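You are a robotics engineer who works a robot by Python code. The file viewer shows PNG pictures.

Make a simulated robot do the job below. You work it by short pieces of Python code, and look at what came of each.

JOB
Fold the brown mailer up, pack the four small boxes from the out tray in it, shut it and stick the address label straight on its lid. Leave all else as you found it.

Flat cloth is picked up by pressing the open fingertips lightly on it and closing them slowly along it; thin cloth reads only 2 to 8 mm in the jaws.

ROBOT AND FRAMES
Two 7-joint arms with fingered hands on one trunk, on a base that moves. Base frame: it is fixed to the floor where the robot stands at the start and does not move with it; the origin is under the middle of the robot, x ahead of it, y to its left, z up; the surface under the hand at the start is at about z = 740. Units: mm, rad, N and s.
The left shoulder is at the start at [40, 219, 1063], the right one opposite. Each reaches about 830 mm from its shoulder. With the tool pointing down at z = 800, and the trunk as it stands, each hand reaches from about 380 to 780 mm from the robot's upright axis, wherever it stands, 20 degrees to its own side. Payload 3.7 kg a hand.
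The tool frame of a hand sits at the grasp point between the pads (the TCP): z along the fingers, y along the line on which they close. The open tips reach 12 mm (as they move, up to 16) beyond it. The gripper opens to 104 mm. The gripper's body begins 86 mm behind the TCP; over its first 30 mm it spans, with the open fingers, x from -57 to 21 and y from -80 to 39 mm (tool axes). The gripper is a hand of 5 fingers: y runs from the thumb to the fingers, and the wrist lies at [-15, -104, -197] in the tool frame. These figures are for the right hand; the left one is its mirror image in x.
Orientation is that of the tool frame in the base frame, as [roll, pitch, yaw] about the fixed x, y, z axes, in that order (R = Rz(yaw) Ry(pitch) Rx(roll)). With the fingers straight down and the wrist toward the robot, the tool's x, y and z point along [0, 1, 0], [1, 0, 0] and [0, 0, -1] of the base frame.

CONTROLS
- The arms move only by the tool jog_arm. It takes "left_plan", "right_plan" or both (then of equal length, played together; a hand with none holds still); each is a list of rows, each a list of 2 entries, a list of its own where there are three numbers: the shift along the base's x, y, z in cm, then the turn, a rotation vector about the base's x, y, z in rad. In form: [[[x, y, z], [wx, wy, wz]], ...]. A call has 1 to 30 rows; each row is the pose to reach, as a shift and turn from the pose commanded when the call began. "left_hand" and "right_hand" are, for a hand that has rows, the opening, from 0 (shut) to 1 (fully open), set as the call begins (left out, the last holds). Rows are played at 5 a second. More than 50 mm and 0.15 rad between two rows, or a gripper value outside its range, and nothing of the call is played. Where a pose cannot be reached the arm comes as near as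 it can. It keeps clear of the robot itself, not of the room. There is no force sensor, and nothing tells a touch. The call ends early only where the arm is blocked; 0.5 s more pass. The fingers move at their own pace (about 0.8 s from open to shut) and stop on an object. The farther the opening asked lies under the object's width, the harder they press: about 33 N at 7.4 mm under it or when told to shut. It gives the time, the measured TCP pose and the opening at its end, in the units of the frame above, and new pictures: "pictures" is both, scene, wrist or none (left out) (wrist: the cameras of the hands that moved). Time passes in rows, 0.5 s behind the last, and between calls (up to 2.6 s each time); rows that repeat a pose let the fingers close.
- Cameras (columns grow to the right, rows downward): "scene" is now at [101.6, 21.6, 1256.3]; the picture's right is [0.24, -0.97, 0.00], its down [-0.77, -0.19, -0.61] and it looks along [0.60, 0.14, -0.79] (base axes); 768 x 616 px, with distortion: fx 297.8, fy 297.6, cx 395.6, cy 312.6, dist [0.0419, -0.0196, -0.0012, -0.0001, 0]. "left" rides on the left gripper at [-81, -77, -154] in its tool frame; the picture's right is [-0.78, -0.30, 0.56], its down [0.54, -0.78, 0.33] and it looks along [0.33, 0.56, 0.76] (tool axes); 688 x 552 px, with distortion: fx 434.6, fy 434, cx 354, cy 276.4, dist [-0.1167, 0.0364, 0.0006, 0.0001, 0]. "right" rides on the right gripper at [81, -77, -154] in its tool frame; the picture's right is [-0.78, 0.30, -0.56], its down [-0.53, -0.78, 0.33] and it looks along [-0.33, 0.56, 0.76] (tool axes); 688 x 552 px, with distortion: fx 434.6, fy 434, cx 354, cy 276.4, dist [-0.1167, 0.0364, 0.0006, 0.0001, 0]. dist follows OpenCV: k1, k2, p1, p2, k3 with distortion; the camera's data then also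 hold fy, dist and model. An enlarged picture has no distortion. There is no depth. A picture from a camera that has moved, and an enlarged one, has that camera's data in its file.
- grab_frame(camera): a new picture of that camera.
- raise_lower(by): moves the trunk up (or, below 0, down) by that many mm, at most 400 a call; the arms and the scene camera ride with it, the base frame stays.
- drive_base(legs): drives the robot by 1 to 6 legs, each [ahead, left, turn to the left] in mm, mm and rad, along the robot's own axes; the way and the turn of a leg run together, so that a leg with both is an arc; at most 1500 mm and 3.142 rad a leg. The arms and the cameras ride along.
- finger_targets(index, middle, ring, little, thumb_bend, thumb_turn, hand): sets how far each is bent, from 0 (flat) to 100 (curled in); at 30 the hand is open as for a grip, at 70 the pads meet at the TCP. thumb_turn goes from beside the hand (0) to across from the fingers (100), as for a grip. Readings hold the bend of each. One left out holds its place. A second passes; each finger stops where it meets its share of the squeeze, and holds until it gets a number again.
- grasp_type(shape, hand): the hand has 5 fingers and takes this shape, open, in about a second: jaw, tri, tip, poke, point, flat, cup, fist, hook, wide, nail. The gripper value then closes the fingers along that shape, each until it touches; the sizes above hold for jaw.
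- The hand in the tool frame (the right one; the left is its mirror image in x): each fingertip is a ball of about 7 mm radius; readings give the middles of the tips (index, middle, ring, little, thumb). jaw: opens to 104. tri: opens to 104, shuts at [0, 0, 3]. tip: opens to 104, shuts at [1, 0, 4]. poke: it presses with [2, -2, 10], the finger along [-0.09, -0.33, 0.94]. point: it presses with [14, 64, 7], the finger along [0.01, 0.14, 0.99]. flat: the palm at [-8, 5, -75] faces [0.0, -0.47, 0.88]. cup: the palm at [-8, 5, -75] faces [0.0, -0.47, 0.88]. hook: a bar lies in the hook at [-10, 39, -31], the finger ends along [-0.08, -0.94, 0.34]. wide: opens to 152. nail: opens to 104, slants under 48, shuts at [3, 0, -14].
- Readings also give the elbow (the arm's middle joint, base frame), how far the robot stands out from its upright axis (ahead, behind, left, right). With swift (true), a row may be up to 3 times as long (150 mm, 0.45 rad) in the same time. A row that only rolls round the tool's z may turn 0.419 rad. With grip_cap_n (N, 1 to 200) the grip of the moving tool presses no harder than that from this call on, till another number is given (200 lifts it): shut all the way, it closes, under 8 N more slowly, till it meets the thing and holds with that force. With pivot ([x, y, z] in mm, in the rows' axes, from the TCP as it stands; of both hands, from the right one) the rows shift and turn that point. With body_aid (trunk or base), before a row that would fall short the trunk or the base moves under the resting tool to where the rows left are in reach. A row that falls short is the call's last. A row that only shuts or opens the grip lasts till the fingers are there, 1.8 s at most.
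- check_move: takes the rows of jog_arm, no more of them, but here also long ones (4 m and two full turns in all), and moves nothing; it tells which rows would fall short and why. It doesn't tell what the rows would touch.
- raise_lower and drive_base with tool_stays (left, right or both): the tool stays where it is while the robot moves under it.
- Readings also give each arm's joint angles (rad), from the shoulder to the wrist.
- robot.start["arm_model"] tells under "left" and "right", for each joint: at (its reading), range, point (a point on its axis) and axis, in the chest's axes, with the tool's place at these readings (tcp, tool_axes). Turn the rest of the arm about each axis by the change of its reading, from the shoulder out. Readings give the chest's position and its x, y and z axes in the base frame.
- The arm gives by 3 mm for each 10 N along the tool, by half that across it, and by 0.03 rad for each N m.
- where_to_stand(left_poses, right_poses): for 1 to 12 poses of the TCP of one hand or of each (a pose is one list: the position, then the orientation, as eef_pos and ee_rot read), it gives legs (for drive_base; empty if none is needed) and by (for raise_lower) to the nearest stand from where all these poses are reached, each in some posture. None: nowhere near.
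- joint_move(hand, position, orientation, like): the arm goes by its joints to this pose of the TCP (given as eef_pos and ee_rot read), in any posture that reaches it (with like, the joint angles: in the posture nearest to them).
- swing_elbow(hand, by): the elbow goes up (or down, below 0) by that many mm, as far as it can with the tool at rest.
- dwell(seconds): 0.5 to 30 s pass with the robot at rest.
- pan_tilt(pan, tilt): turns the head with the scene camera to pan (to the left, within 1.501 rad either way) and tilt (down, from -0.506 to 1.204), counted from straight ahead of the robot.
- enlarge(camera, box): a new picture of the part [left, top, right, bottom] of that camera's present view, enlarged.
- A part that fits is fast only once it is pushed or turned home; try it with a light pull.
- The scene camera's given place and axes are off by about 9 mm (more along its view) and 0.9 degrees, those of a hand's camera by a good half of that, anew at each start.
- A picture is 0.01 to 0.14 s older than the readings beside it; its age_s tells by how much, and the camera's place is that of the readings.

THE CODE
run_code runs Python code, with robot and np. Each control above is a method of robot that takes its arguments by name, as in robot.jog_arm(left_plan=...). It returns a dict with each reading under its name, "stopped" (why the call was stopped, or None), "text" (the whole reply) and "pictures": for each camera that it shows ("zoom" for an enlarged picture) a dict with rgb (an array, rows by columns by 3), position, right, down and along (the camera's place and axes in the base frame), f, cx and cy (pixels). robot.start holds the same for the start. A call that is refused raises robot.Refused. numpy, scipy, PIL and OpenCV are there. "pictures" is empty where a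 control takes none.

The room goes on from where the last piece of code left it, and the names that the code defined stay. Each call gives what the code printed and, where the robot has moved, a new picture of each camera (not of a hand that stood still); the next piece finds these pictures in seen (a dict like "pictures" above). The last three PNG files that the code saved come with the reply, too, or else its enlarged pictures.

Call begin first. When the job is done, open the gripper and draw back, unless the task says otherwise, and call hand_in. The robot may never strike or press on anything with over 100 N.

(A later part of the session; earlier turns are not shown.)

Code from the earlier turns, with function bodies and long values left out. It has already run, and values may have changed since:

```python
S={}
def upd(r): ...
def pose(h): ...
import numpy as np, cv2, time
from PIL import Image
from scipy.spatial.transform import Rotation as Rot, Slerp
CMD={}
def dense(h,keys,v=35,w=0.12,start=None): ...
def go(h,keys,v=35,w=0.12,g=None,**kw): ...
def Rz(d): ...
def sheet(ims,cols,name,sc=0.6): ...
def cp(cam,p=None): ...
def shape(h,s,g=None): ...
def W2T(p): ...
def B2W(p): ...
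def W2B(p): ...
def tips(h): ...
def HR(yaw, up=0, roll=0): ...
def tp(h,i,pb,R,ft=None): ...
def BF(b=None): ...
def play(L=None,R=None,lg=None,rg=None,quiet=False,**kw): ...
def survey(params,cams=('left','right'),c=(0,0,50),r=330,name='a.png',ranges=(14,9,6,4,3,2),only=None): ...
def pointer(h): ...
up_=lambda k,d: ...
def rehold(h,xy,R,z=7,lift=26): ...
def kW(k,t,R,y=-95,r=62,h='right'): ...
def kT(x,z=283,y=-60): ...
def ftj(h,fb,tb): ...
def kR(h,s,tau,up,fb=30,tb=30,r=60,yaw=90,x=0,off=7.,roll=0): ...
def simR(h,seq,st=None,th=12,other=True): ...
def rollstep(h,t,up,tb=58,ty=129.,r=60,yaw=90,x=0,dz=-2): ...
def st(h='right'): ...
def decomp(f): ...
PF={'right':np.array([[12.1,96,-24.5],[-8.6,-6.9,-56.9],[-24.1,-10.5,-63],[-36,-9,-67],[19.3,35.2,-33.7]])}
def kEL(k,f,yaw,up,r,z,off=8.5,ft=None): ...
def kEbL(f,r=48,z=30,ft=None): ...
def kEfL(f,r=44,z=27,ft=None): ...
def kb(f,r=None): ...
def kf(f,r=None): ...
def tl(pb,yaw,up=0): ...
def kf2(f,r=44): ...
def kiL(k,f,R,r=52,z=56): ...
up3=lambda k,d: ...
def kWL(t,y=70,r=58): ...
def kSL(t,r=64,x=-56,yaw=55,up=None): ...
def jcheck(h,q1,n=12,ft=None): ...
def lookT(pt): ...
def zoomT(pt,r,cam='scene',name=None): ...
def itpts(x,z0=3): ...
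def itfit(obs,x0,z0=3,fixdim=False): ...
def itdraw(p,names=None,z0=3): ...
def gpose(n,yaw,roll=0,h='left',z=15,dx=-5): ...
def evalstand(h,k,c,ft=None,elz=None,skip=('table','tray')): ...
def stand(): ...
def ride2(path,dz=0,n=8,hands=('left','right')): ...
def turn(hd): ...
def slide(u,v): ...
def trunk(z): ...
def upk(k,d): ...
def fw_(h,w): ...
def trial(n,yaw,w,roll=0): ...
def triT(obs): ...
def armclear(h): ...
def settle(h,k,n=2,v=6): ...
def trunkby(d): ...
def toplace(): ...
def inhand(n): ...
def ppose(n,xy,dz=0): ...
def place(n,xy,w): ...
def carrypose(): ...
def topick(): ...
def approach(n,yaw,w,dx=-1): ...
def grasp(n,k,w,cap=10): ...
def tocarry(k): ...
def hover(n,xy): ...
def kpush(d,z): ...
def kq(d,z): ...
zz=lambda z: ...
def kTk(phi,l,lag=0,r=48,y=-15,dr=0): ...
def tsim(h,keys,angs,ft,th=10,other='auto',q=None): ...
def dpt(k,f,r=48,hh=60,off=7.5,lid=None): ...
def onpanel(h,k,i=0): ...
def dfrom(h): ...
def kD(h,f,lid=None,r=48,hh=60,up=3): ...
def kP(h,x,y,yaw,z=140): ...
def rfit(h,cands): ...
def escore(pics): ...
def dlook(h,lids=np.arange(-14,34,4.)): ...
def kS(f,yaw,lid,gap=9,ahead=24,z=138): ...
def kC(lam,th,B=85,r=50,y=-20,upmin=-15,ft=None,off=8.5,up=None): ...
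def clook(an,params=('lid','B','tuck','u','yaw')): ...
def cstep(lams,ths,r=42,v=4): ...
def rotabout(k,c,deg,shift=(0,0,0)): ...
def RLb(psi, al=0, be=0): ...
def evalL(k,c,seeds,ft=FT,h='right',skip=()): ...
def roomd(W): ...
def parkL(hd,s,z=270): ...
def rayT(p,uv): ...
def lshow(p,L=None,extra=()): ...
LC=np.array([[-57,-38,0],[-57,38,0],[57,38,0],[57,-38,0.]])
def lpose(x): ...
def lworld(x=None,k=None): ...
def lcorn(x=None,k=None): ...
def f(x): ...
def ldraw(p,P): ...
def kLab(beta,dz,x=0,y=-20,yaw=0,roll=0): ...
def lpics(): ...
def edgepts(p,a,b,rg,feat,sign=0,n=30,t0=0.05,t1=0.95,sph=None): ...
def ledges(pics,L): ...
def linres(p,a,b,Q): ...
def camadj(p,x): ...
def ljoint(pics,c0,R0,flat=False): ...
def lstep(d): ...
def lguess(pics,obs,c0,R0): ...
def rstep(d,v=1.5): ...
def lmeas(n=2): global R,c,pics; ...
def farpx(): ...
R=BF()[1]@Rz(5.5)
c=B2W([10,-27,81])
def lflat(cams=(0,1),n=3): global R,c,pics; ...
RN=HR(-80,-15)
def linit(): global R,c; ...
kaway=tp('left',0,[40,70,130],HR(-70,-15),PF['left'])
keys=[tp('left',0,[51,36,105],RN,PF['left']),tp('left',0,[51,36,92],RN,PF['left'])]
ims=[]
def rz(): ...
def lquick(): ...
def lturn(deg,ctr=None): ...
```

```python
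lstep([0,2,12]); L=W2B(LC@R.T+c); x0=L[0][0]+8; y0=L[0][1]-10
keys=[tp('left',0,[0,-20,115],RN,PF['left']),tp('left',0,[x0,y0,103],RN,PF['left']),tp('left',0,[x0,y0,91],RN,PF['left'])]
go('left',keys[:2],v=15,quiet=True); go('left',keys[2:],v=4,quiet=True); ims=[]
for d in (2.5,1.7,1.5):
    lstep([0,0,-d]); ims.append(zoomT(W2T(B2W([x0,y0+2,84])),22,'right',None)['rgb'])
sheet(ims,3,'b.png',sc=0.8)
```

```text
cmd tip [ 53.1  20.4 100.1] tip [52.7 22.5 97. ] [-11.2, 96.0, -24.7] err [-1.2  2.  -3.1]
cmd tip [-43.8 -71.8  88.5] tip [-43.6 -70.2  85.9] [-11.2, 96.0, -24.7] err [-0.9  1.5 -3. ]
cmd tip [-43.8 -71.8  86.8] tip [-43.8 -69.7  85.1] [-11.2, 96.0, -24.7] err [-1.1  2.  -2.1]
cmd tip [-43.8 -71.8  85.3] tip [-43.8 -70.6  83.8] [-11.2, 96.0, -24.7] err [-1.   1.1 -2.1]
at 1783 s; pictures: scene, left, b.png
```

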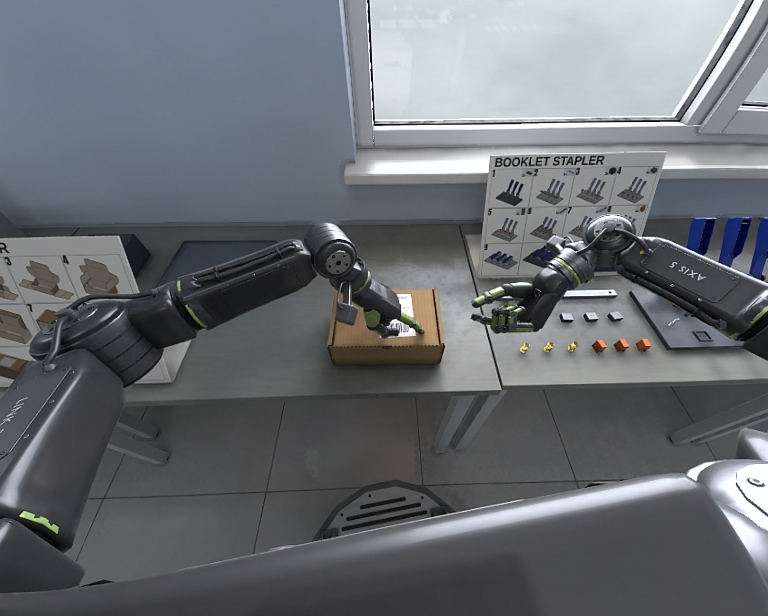

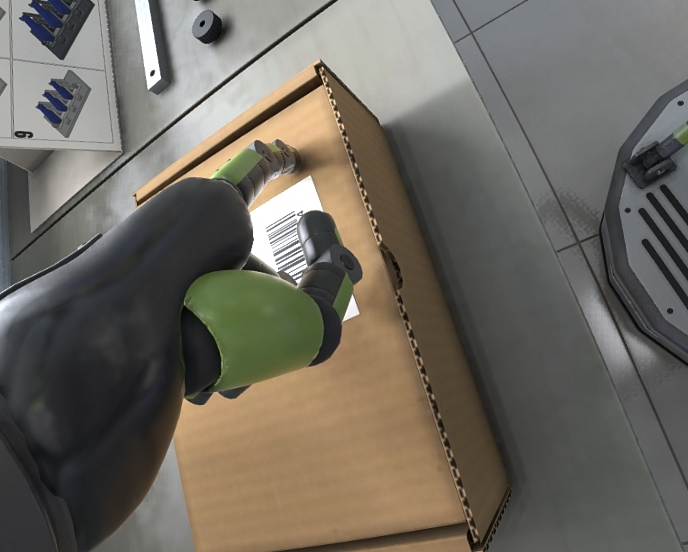

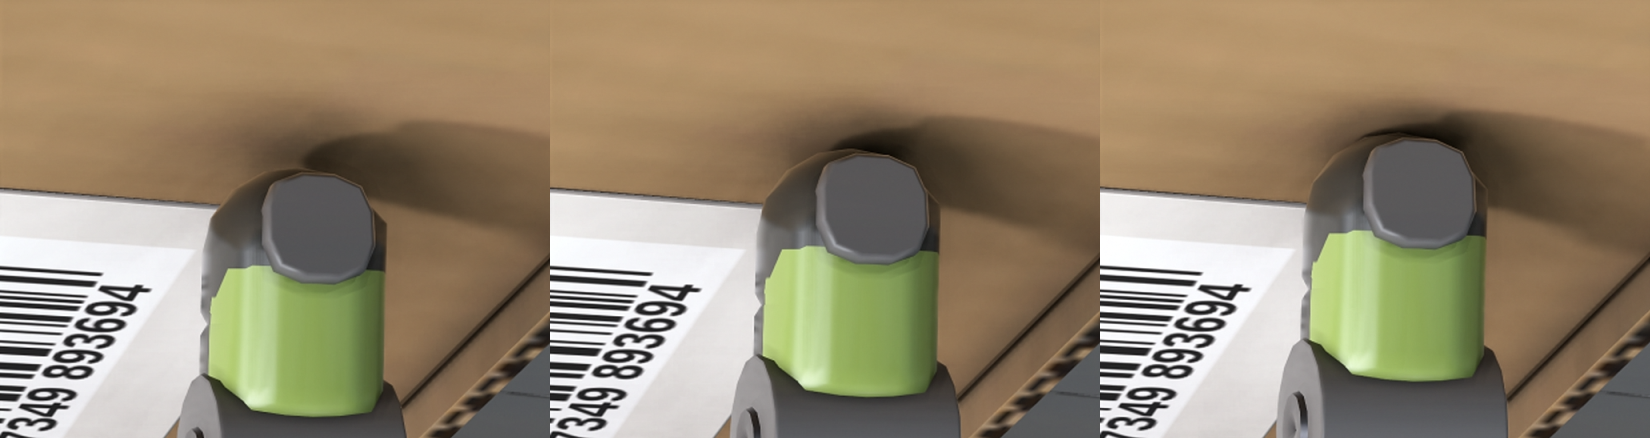

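```python
lstep([0,0,-0.4])
def rz(): return zoomT(W2T(B2W([-25,-50,81])),50,'right',None)['rgb']
ims=[rz()]
go('left',[(CMD['left'][0]+BF()[1]@np.array([0,7,0.]),CMD['left'][1])],v=1.2,quiet=True); print(W2B(tips('left'))[0].round(1)); ims.append(rz())
ctr=B2W([55,-55,80])
lturn(-1.8,ctr); ims.append(rz()); lturn(-1.8,ctr); ims.append(rz())
sheet(ims,2,'b.png',sc=0.8)
lstep([0,-2,10]); go('left',[kaway],v=18); upd(robot.dwell(seconds=0.5))
survey(['u','v','yaw'],cams=(),c=(0,0,60),r=200,name=None); linit(); lflat((0,1))
```

```text
cmd tip [-43.8 -71.8  84.9] tip [-44.6 -70.4  84.2] [-12.2, 95.2, -24.5] err [-0.8  0.6 -1.6]
[-43.9 -69.8  85.3]
[-44.5 -62.3  84.6]
[-44.6 -57.7  82.8]
cmd tip [-44.3 -60.6  94.9] tip [-44.3 -60.7  92.7] [-12.0, 97.5, -24.6] err [-0.6  1.3 -1.7]
left B [ 16.4 167.9 130.2] err [-1.   0.6 -1. ] rot 0.1 w 46.6 q 1.30 0.51 -1.28 1.40 1.50 -1.34 -0.54
{'u': 140.6, 'v': 238.3, 'yaw': -0.6}
blob 3.2 -20.9 116 76 2.85
roll,pitch,yaw [ 0.  -0.8  3. ] far edge yaw 2.95 corners [[-51.8, -61.9, 79.8], [-55.8, 14.0, 79.8], [58.1, 19.9, 81.4], [62.0, -56.0, 81.4]]
at 1792 s; pictures: scene, left, b.png, a.png
```

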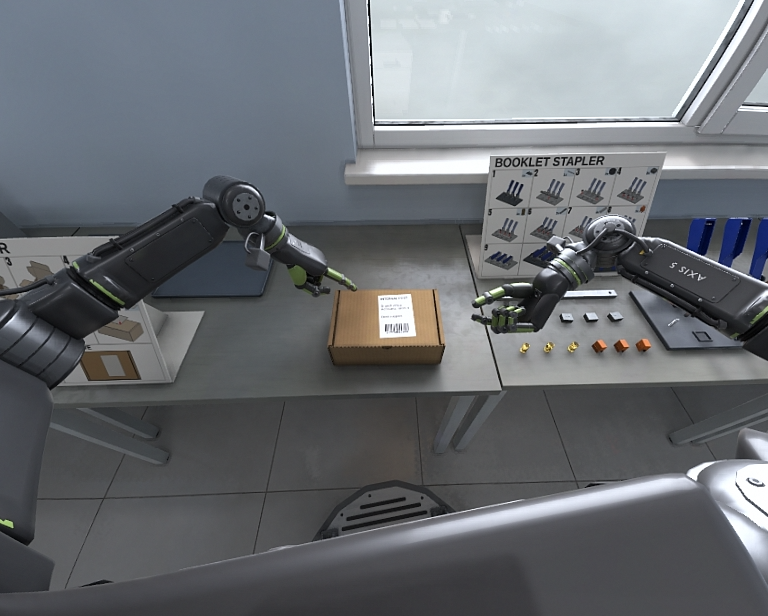

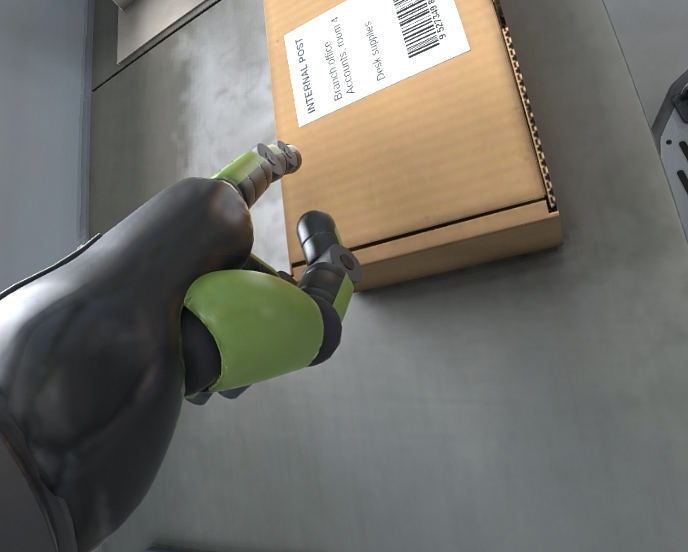

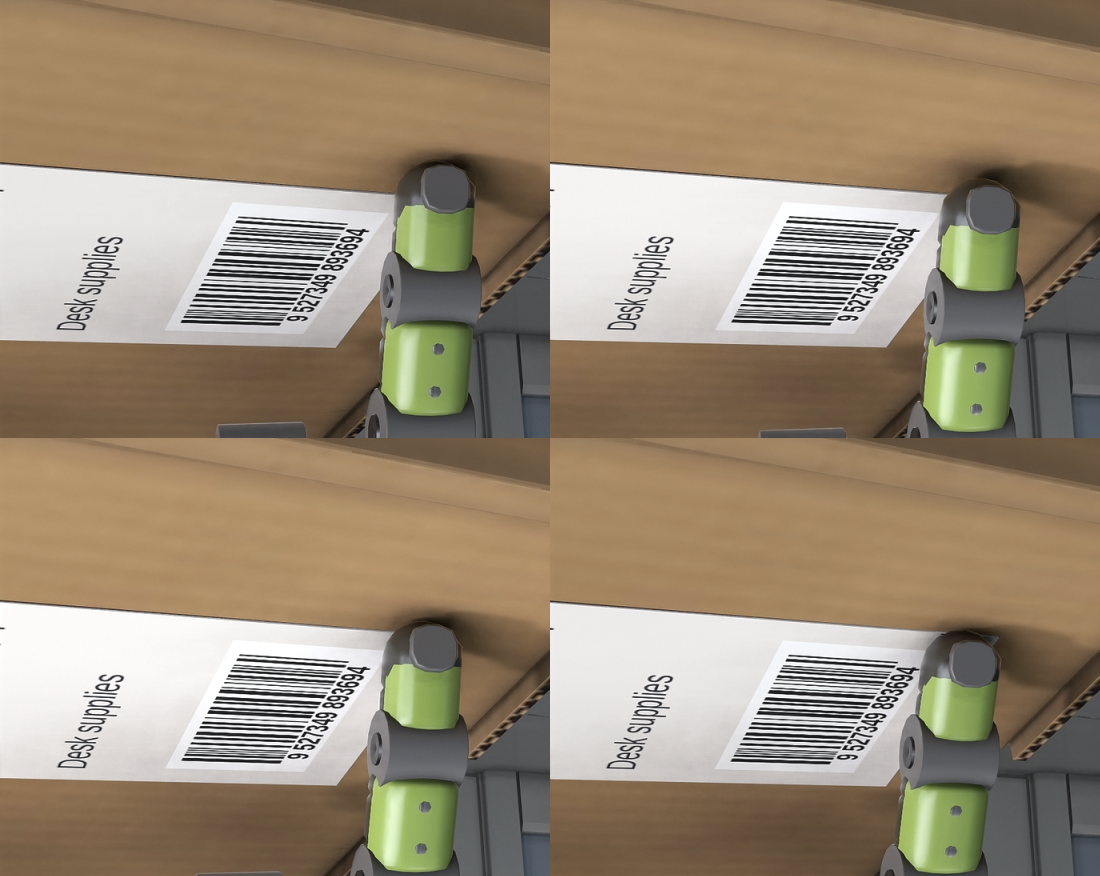

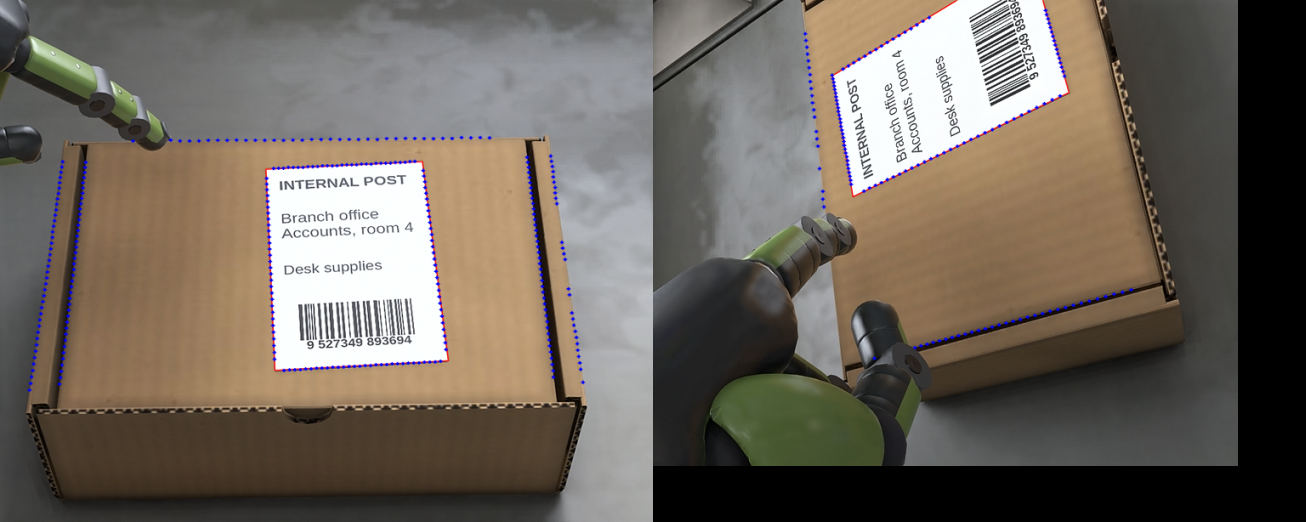

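```python
cl=W2B(c); Rl=BF()[1].T@R
spots=[(0,0)]+[(x,y) for j,x in enumerate((48,16,-16,-48)) for y in ((29,0,-29) if j%2==0 else (-29,0,29))]
for i,(x,y) in enumerate(spots):
    P=cl+Rl@np.array([x,y,0]); zc=np.interp(P[0],[-45,51],[85.6,88.7])
    kk=lambda z: tp('left',0,[P[0],P[1]+1.5,z],RN,PF['left'])
    rows=dense('left',[kk(zc+8)],v=16)+dense('left',[kk(zc-5)],v=3,start=kk(zc+8))+[kk(zc-5)]*3
    play(L=rows,quiet=True); e=(pose('left')[0]-CMD['left'][0])[2]; print((x,y),'tip',W2B(tips('left'))[0].round(1),'give %.1f'%e)
    go('left',[kk(zc+8)],v=6,quiet=True)
    if i==0: Image.fromarray(cp('right')['rgb']).save('b.png')
go('left',[kaway],v=18); upd(robot.dwell(seconds=0.5))
survey(['u','v','yaw'],cams=(),c=(0,0,60),r=200,name=None); linit(); lflat((0,1))
```

```text
(0, 0) tip [  3.8 -19.8  85.3] give 0.7
(48, 29) tip [49.4  6.8 87.1] give 0.3
(48, 0) tip [ 49.4 -16.5  85.8] give 2.8
(48, -29) tip [ 53.7 -47.9  86.9] give -0.4
(16, -29) tip [ 20.9 -48.3  84.8] give -0.4
(16, 0) tip [ 18.7 -22.7  86.1] give -1.0
(16, 29) tip [17.4  7.1 86.8] give 0.2
(-16, 29) tip [-14.2   3.7  83.9] give -1.2
(-16, 0) tip [-13.5 -20.5  83.2] give 0.6
(-16, -29) tip [-11.6 -50.7  83.9] give -1.0
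(-48, -29) tip [-43.7 -50.   82.9] give 2.0
(-48, 0) tip [-45.  -24.4  84.5] give 2.3
(-48, 29) tip [-46.3   7.1  83.7] give 2.2
left B [ 17.7 168.3 131. ] err [ 0.2  1.1 -0.2] rot 0.2 w 46.4 q 1.30 0.51 -1.28 1.39 1.51 -1.35 -0.54
{'u': 140.5, 'v': 238.3, 'yaw': -0.6}
blob 3.3 -20.9 116 76 2.88
roll,pitch,yaw [-0.  -0.9  2.9] far edge yaw 2.94 corners [[-51.9, -61.9, 79.7], [-55.8, 14.0, 79.6], [58.1, 19.8, 81.4], [62.0, -56.1, 81.5]]
at 1842 s; pictures: scene, b.png, a.png
```

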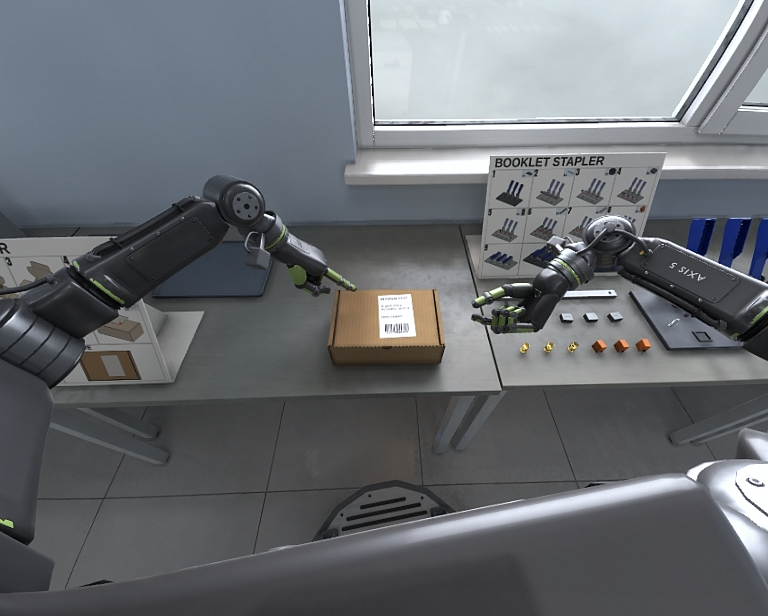

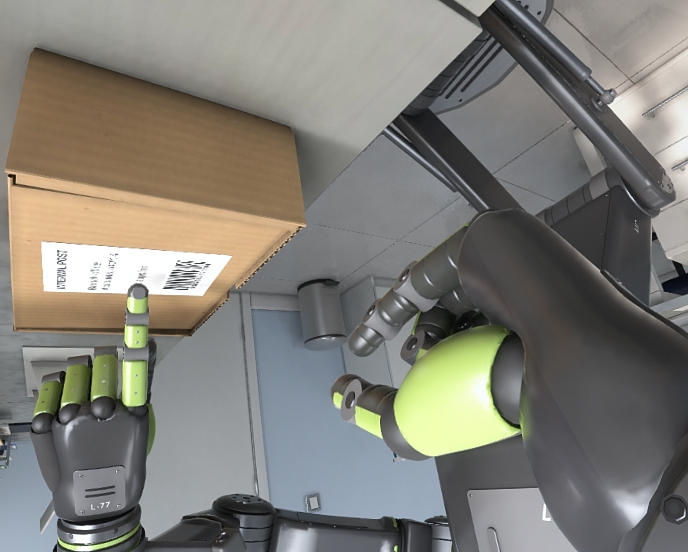

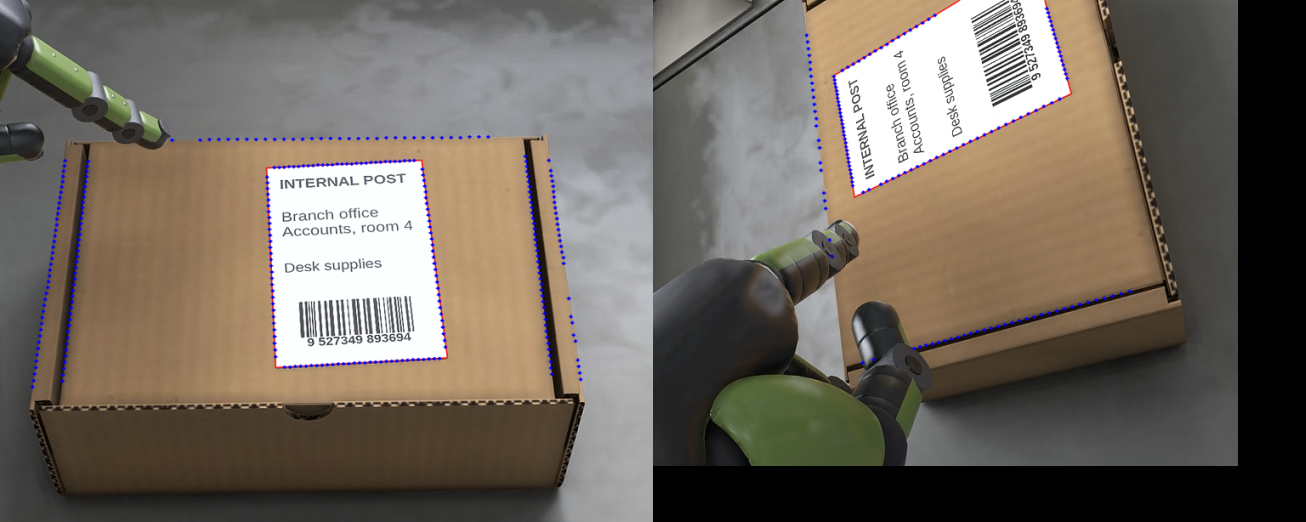

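```python
shape('left','jaw',0.06); FC=np.array(S['left_fingertips'],float); print(FC.tolist())
RS=HR(-40,0); zl=lambda x: np.interp(x,[-55,60],[79.0,81.0])
def kk(P,z): return (B2W([P[0],P[1],z])-RS@np.array([2.,0,0]),RS)
spots=[(0,0),(40,22),(40,-22),(0,-24),(-40,-22),(-40,22),(0,24)]
P0=cl+Rl@np.array([0,0,0]); keys=[kk(P0+[0,40,0],135),kk(P0,110)]
tsim('left',keys,None,None,th=15); go('left',keys,v=18,quiet=True)
for i,(x,y) in enumerate(spots):
    P=cl+Rl@np.array([x,y,0]); zc=zl(P[0])+10.5
    go('left',[kk(P,zc+10)],v=16,quiet=True); e0=(pose('left')[0]-CMD['left'][0])[2]
    z=zc-3.5-e0
    for j in range(3):
        play(L=dense('left',[kk(P,z)],v=3)+[kk(P,z)]*3,quiet=True); e=(pose('left')[0]-CMD['left'][0])[2]-e0
        if e>3.6: break
        z-=min(2.5,4.6-e)
    print((x,y),'tcp z %.1f'%W2B(pose('left')[0])[2],'give %.1f'%e,j)
    if i==0: Image.fromarray(cp('right')['rgb']).save('b.png')
    go('left',[kk(P,zc+10)],v=5,quiet=True)
go('left',[kk(P0+[0,60,0],140),(B2W([-20,210,150]),HR(-45,0))],v=22); upd(robot.dwell(seconds=0.5))
survey(['u','v','yaw'],cams=(),c=(0,0,60),r=200,name=None); linit(); lflat((0,1))
```

```text
[[-5.7, 10.9, 4.2], [11.4, 10.8, 3.9], [28.0, 11.9, 0.8], [43.8, 12.9, -12.3], [-0.1, -11.9, 2.7]]
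0 e0 m0.77 1.2 0.4 -1.3 1.7 1.0 -1.1 0.5 | 
1 e0 m0.66 1.2 0.3 -1.4 1.6 0.9 -1.1 0.5 | 
(0, 0) tcp z 91.3 give 4.3 0
(40, 22) tcp z 93.0 give 5.3 0
(40, -22) tcp z 93.0 give 5.3 0
(0, -24) tcp z 92.3 give 5.3 0
(-40, -22) tcp z 91.1 give 4.8 0
(-40, 22) tcp z 89.9 give 3.6 0
(0, 24) tcp z 92.2 give 5.2 0
left B [-21.2 210.5 149.2] err [-1.2  0.5 -0.8] rot 0.2 w 5.2 q 1.20 0.89 -1.23 1.83 1.39 -1.03 -0.05
{'u': 140.5, 'v': 238.2, 'yaw': -0.6}
blob 3.2 -20.9 116 76 2.87
roll,pitch,yaw [ 0.1 -0.6  3. ] far edge yaw 3.05 corners [[-51.9, -62.0, 80.0], [-56.0, 13.9, 80.1], [57.9, 20.0, 81.3], [61.9, -55.9, 81.2]]
at 1881 s; pictures: scene, left, b.png, a.png
```

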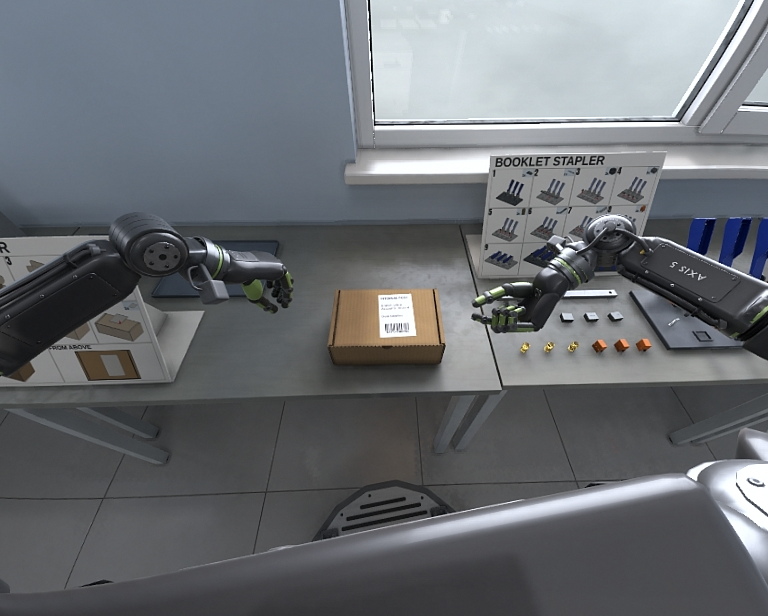

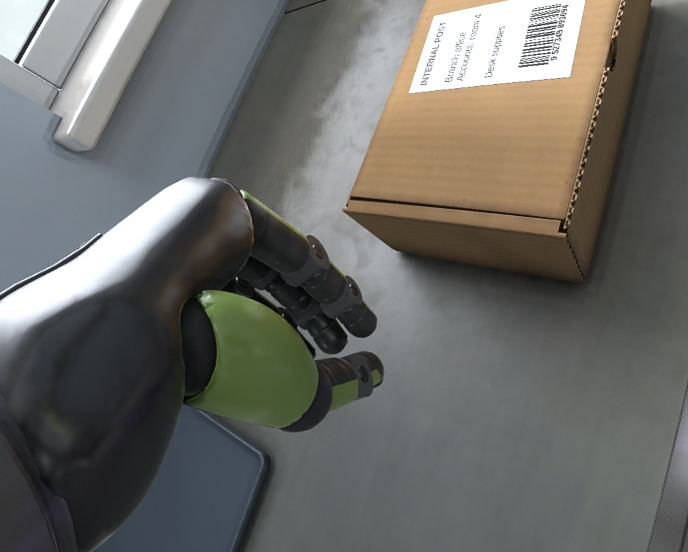

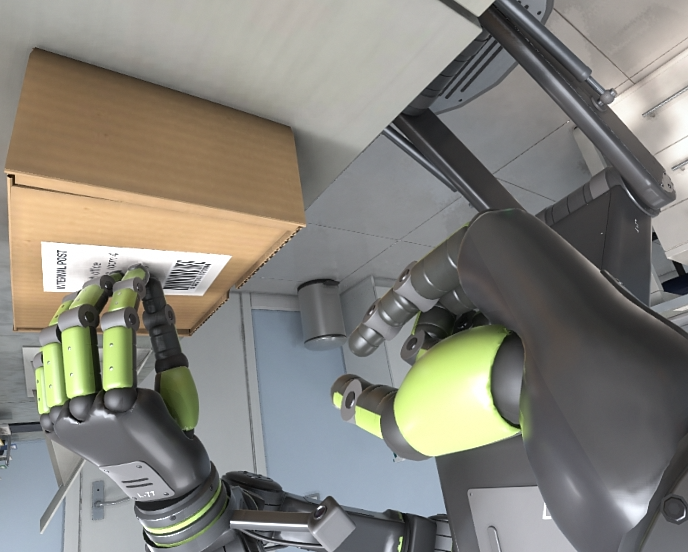

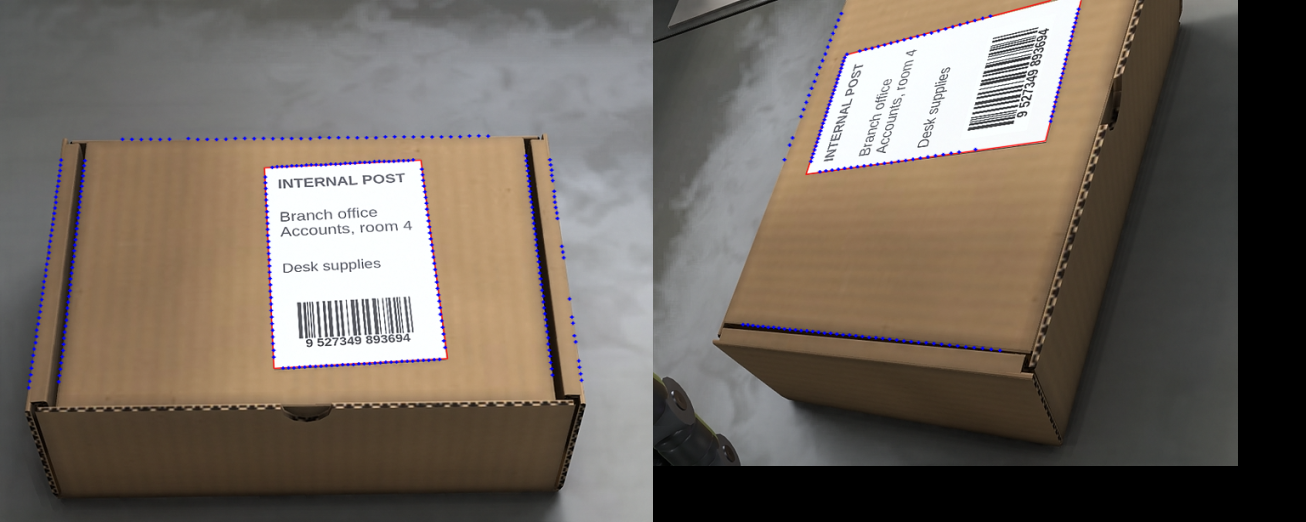

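```python
go('right',[(CMD['right'][0]+BF()[1]@np.array([0,-70,60.]),CMD['right'][1])],v=25)
go('left',[upk(CMD['left'],90)],v=25)
play(R=[CMD['right']]*2,L=[CMD['left']]*2,grip_cap_n=200,quiet=True)
shape('right','jaw',1.0); shape('left','jaw',1.0)
s=stand(); cc=ride2([(s[0]-170,s[1],s[2])])
if cc>25: slide(s[0]-170,s[1])
upd(robot.dwell(seconds=30))
lookT([200,300,60]); sc=cp('scene')
survey(['u','v','yaw'],cams=(),c=(0,0,60),r=200,name=None); linit()
zb=zoomT(W2T(B2W([0,0,60])),170,'scene',None); zr=zoomT([250,-250,30],330,'scene',None); zl_=zoomT([230,850,60],380,'scene',None)
sheet([zb['rgb'],zr['rgb'],zl_['rgb'],robot.start['pictures']['scene']['rgb']],2,'a.png',sc=1)
print(S['left_grip_width'],S['right_grip_width'],W2T(pose('left')[0]).round(),W2T(pose('right')[0]).round())
```

```text
right B [ -64.5 -235.   239.5] err [-1.2  1.1  0.5] rot 0.2 w 9.6 q 0.92 1.35 -0.92 1.63 -0.74 1.62 -0.93
left B [-19.8 210.5 239.7] err [ 0.2  0.4 -0.3] rot 0.2 w 5.2 q 1.37 0.88 -1.16 1.83 1.52 -1.21 -0.01
ride [(150, 'right SR'), (150, 'right TR'), (152, 'right F'), (154, 'left SL')]
drive None [-516.2  238.5] head 8.0
{'u': 140.5, 'v': 238.4, 'yaw': -0.6}
blob 3.1 -20.8 117 76 2.79
103.8 97.0 [-48. 449. 239.] [-97.   4. 240.]
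at 1926 s; pictures: scene, right, left, a.png
```

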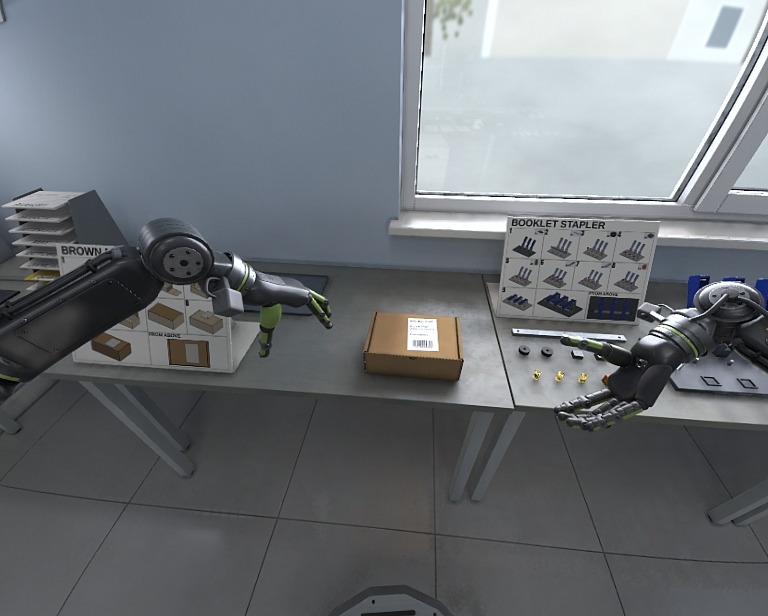

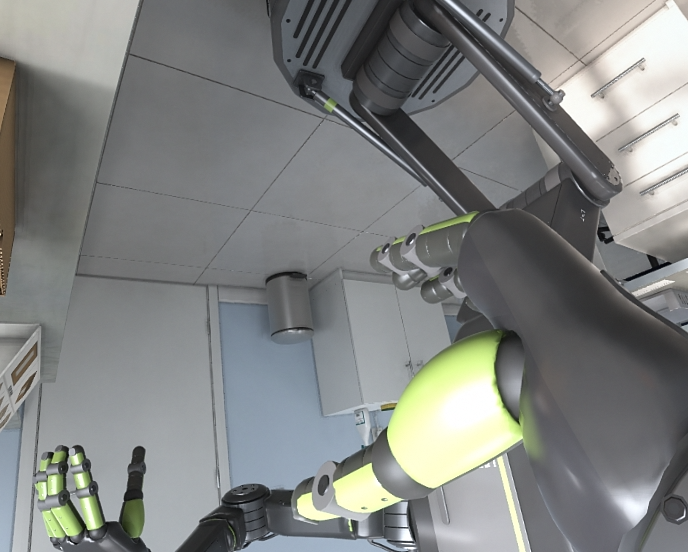

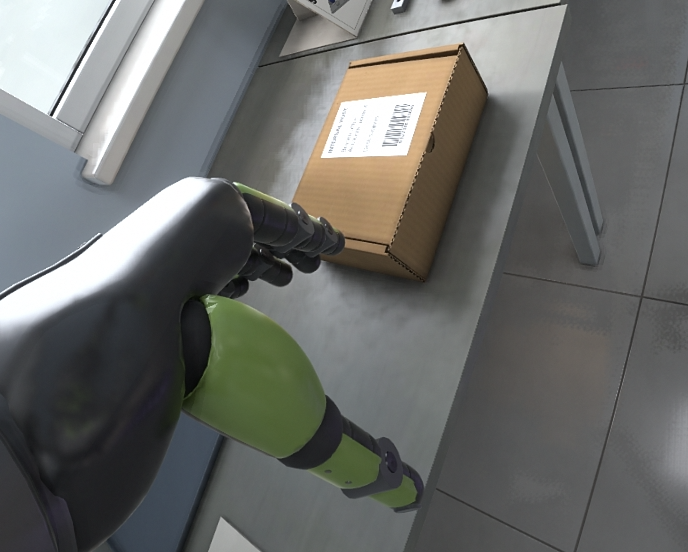

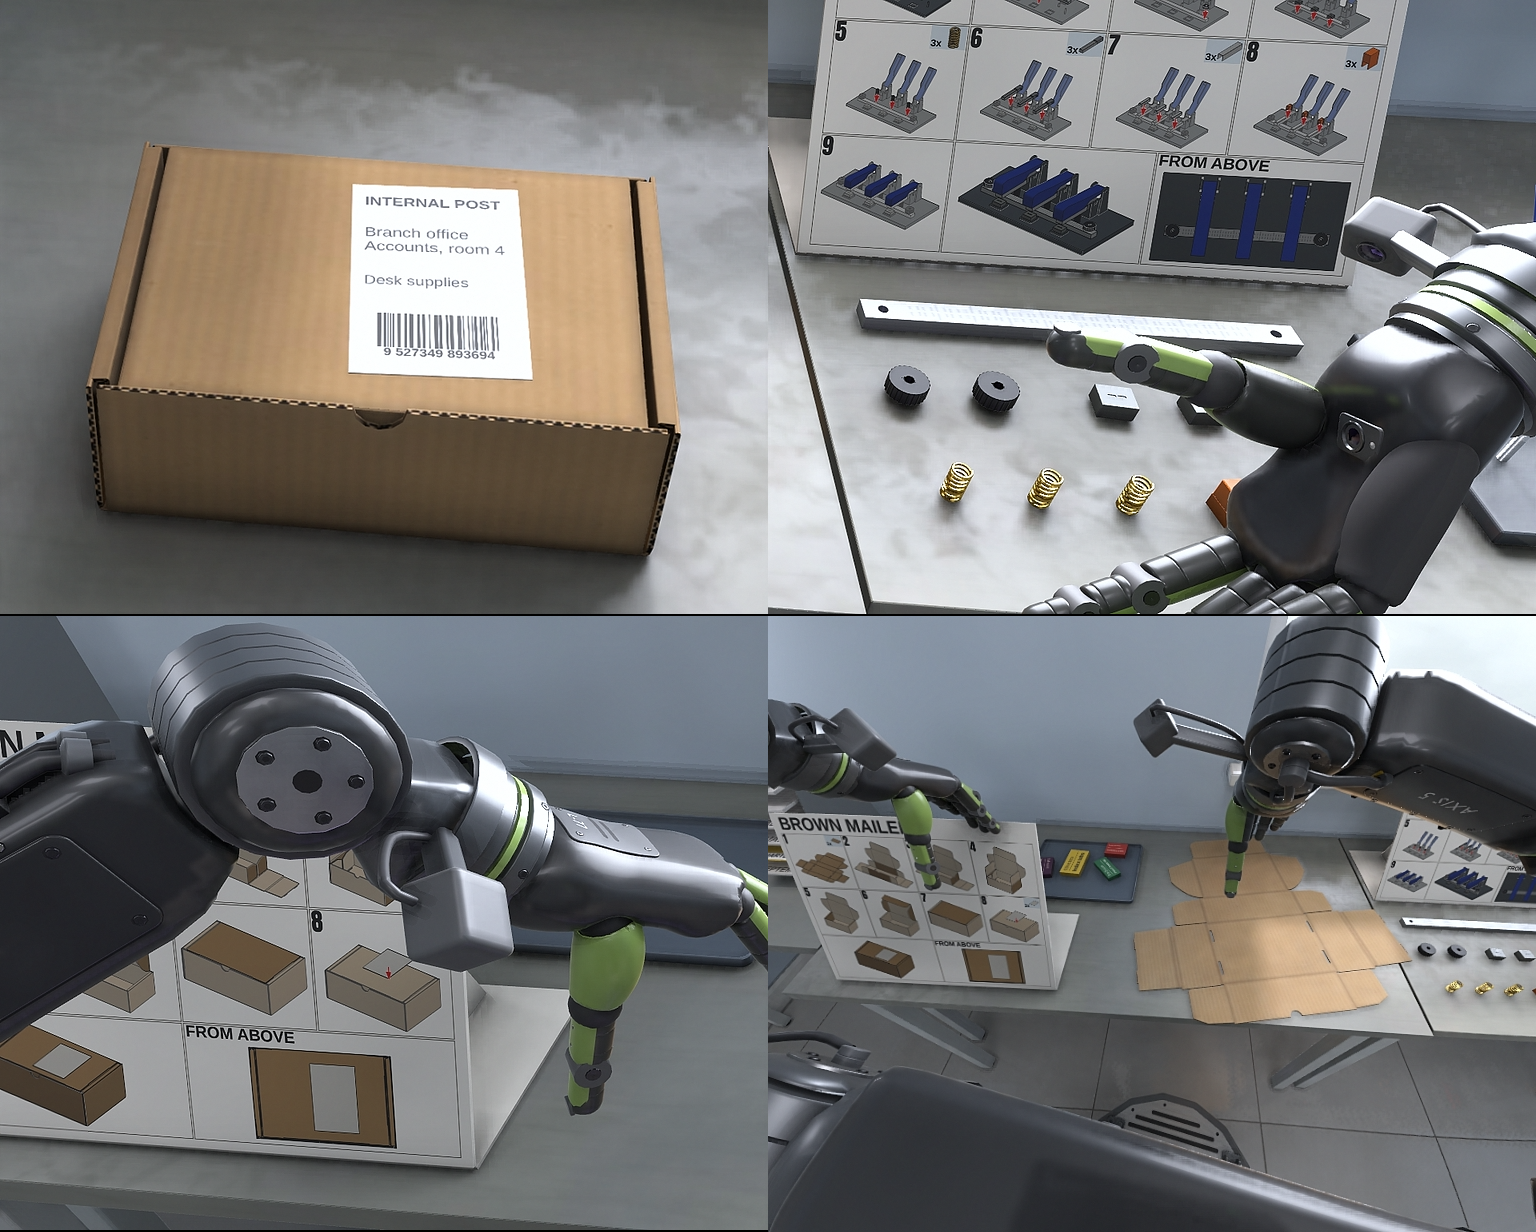

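Request:
hand_in()

```text
Handed in.
```

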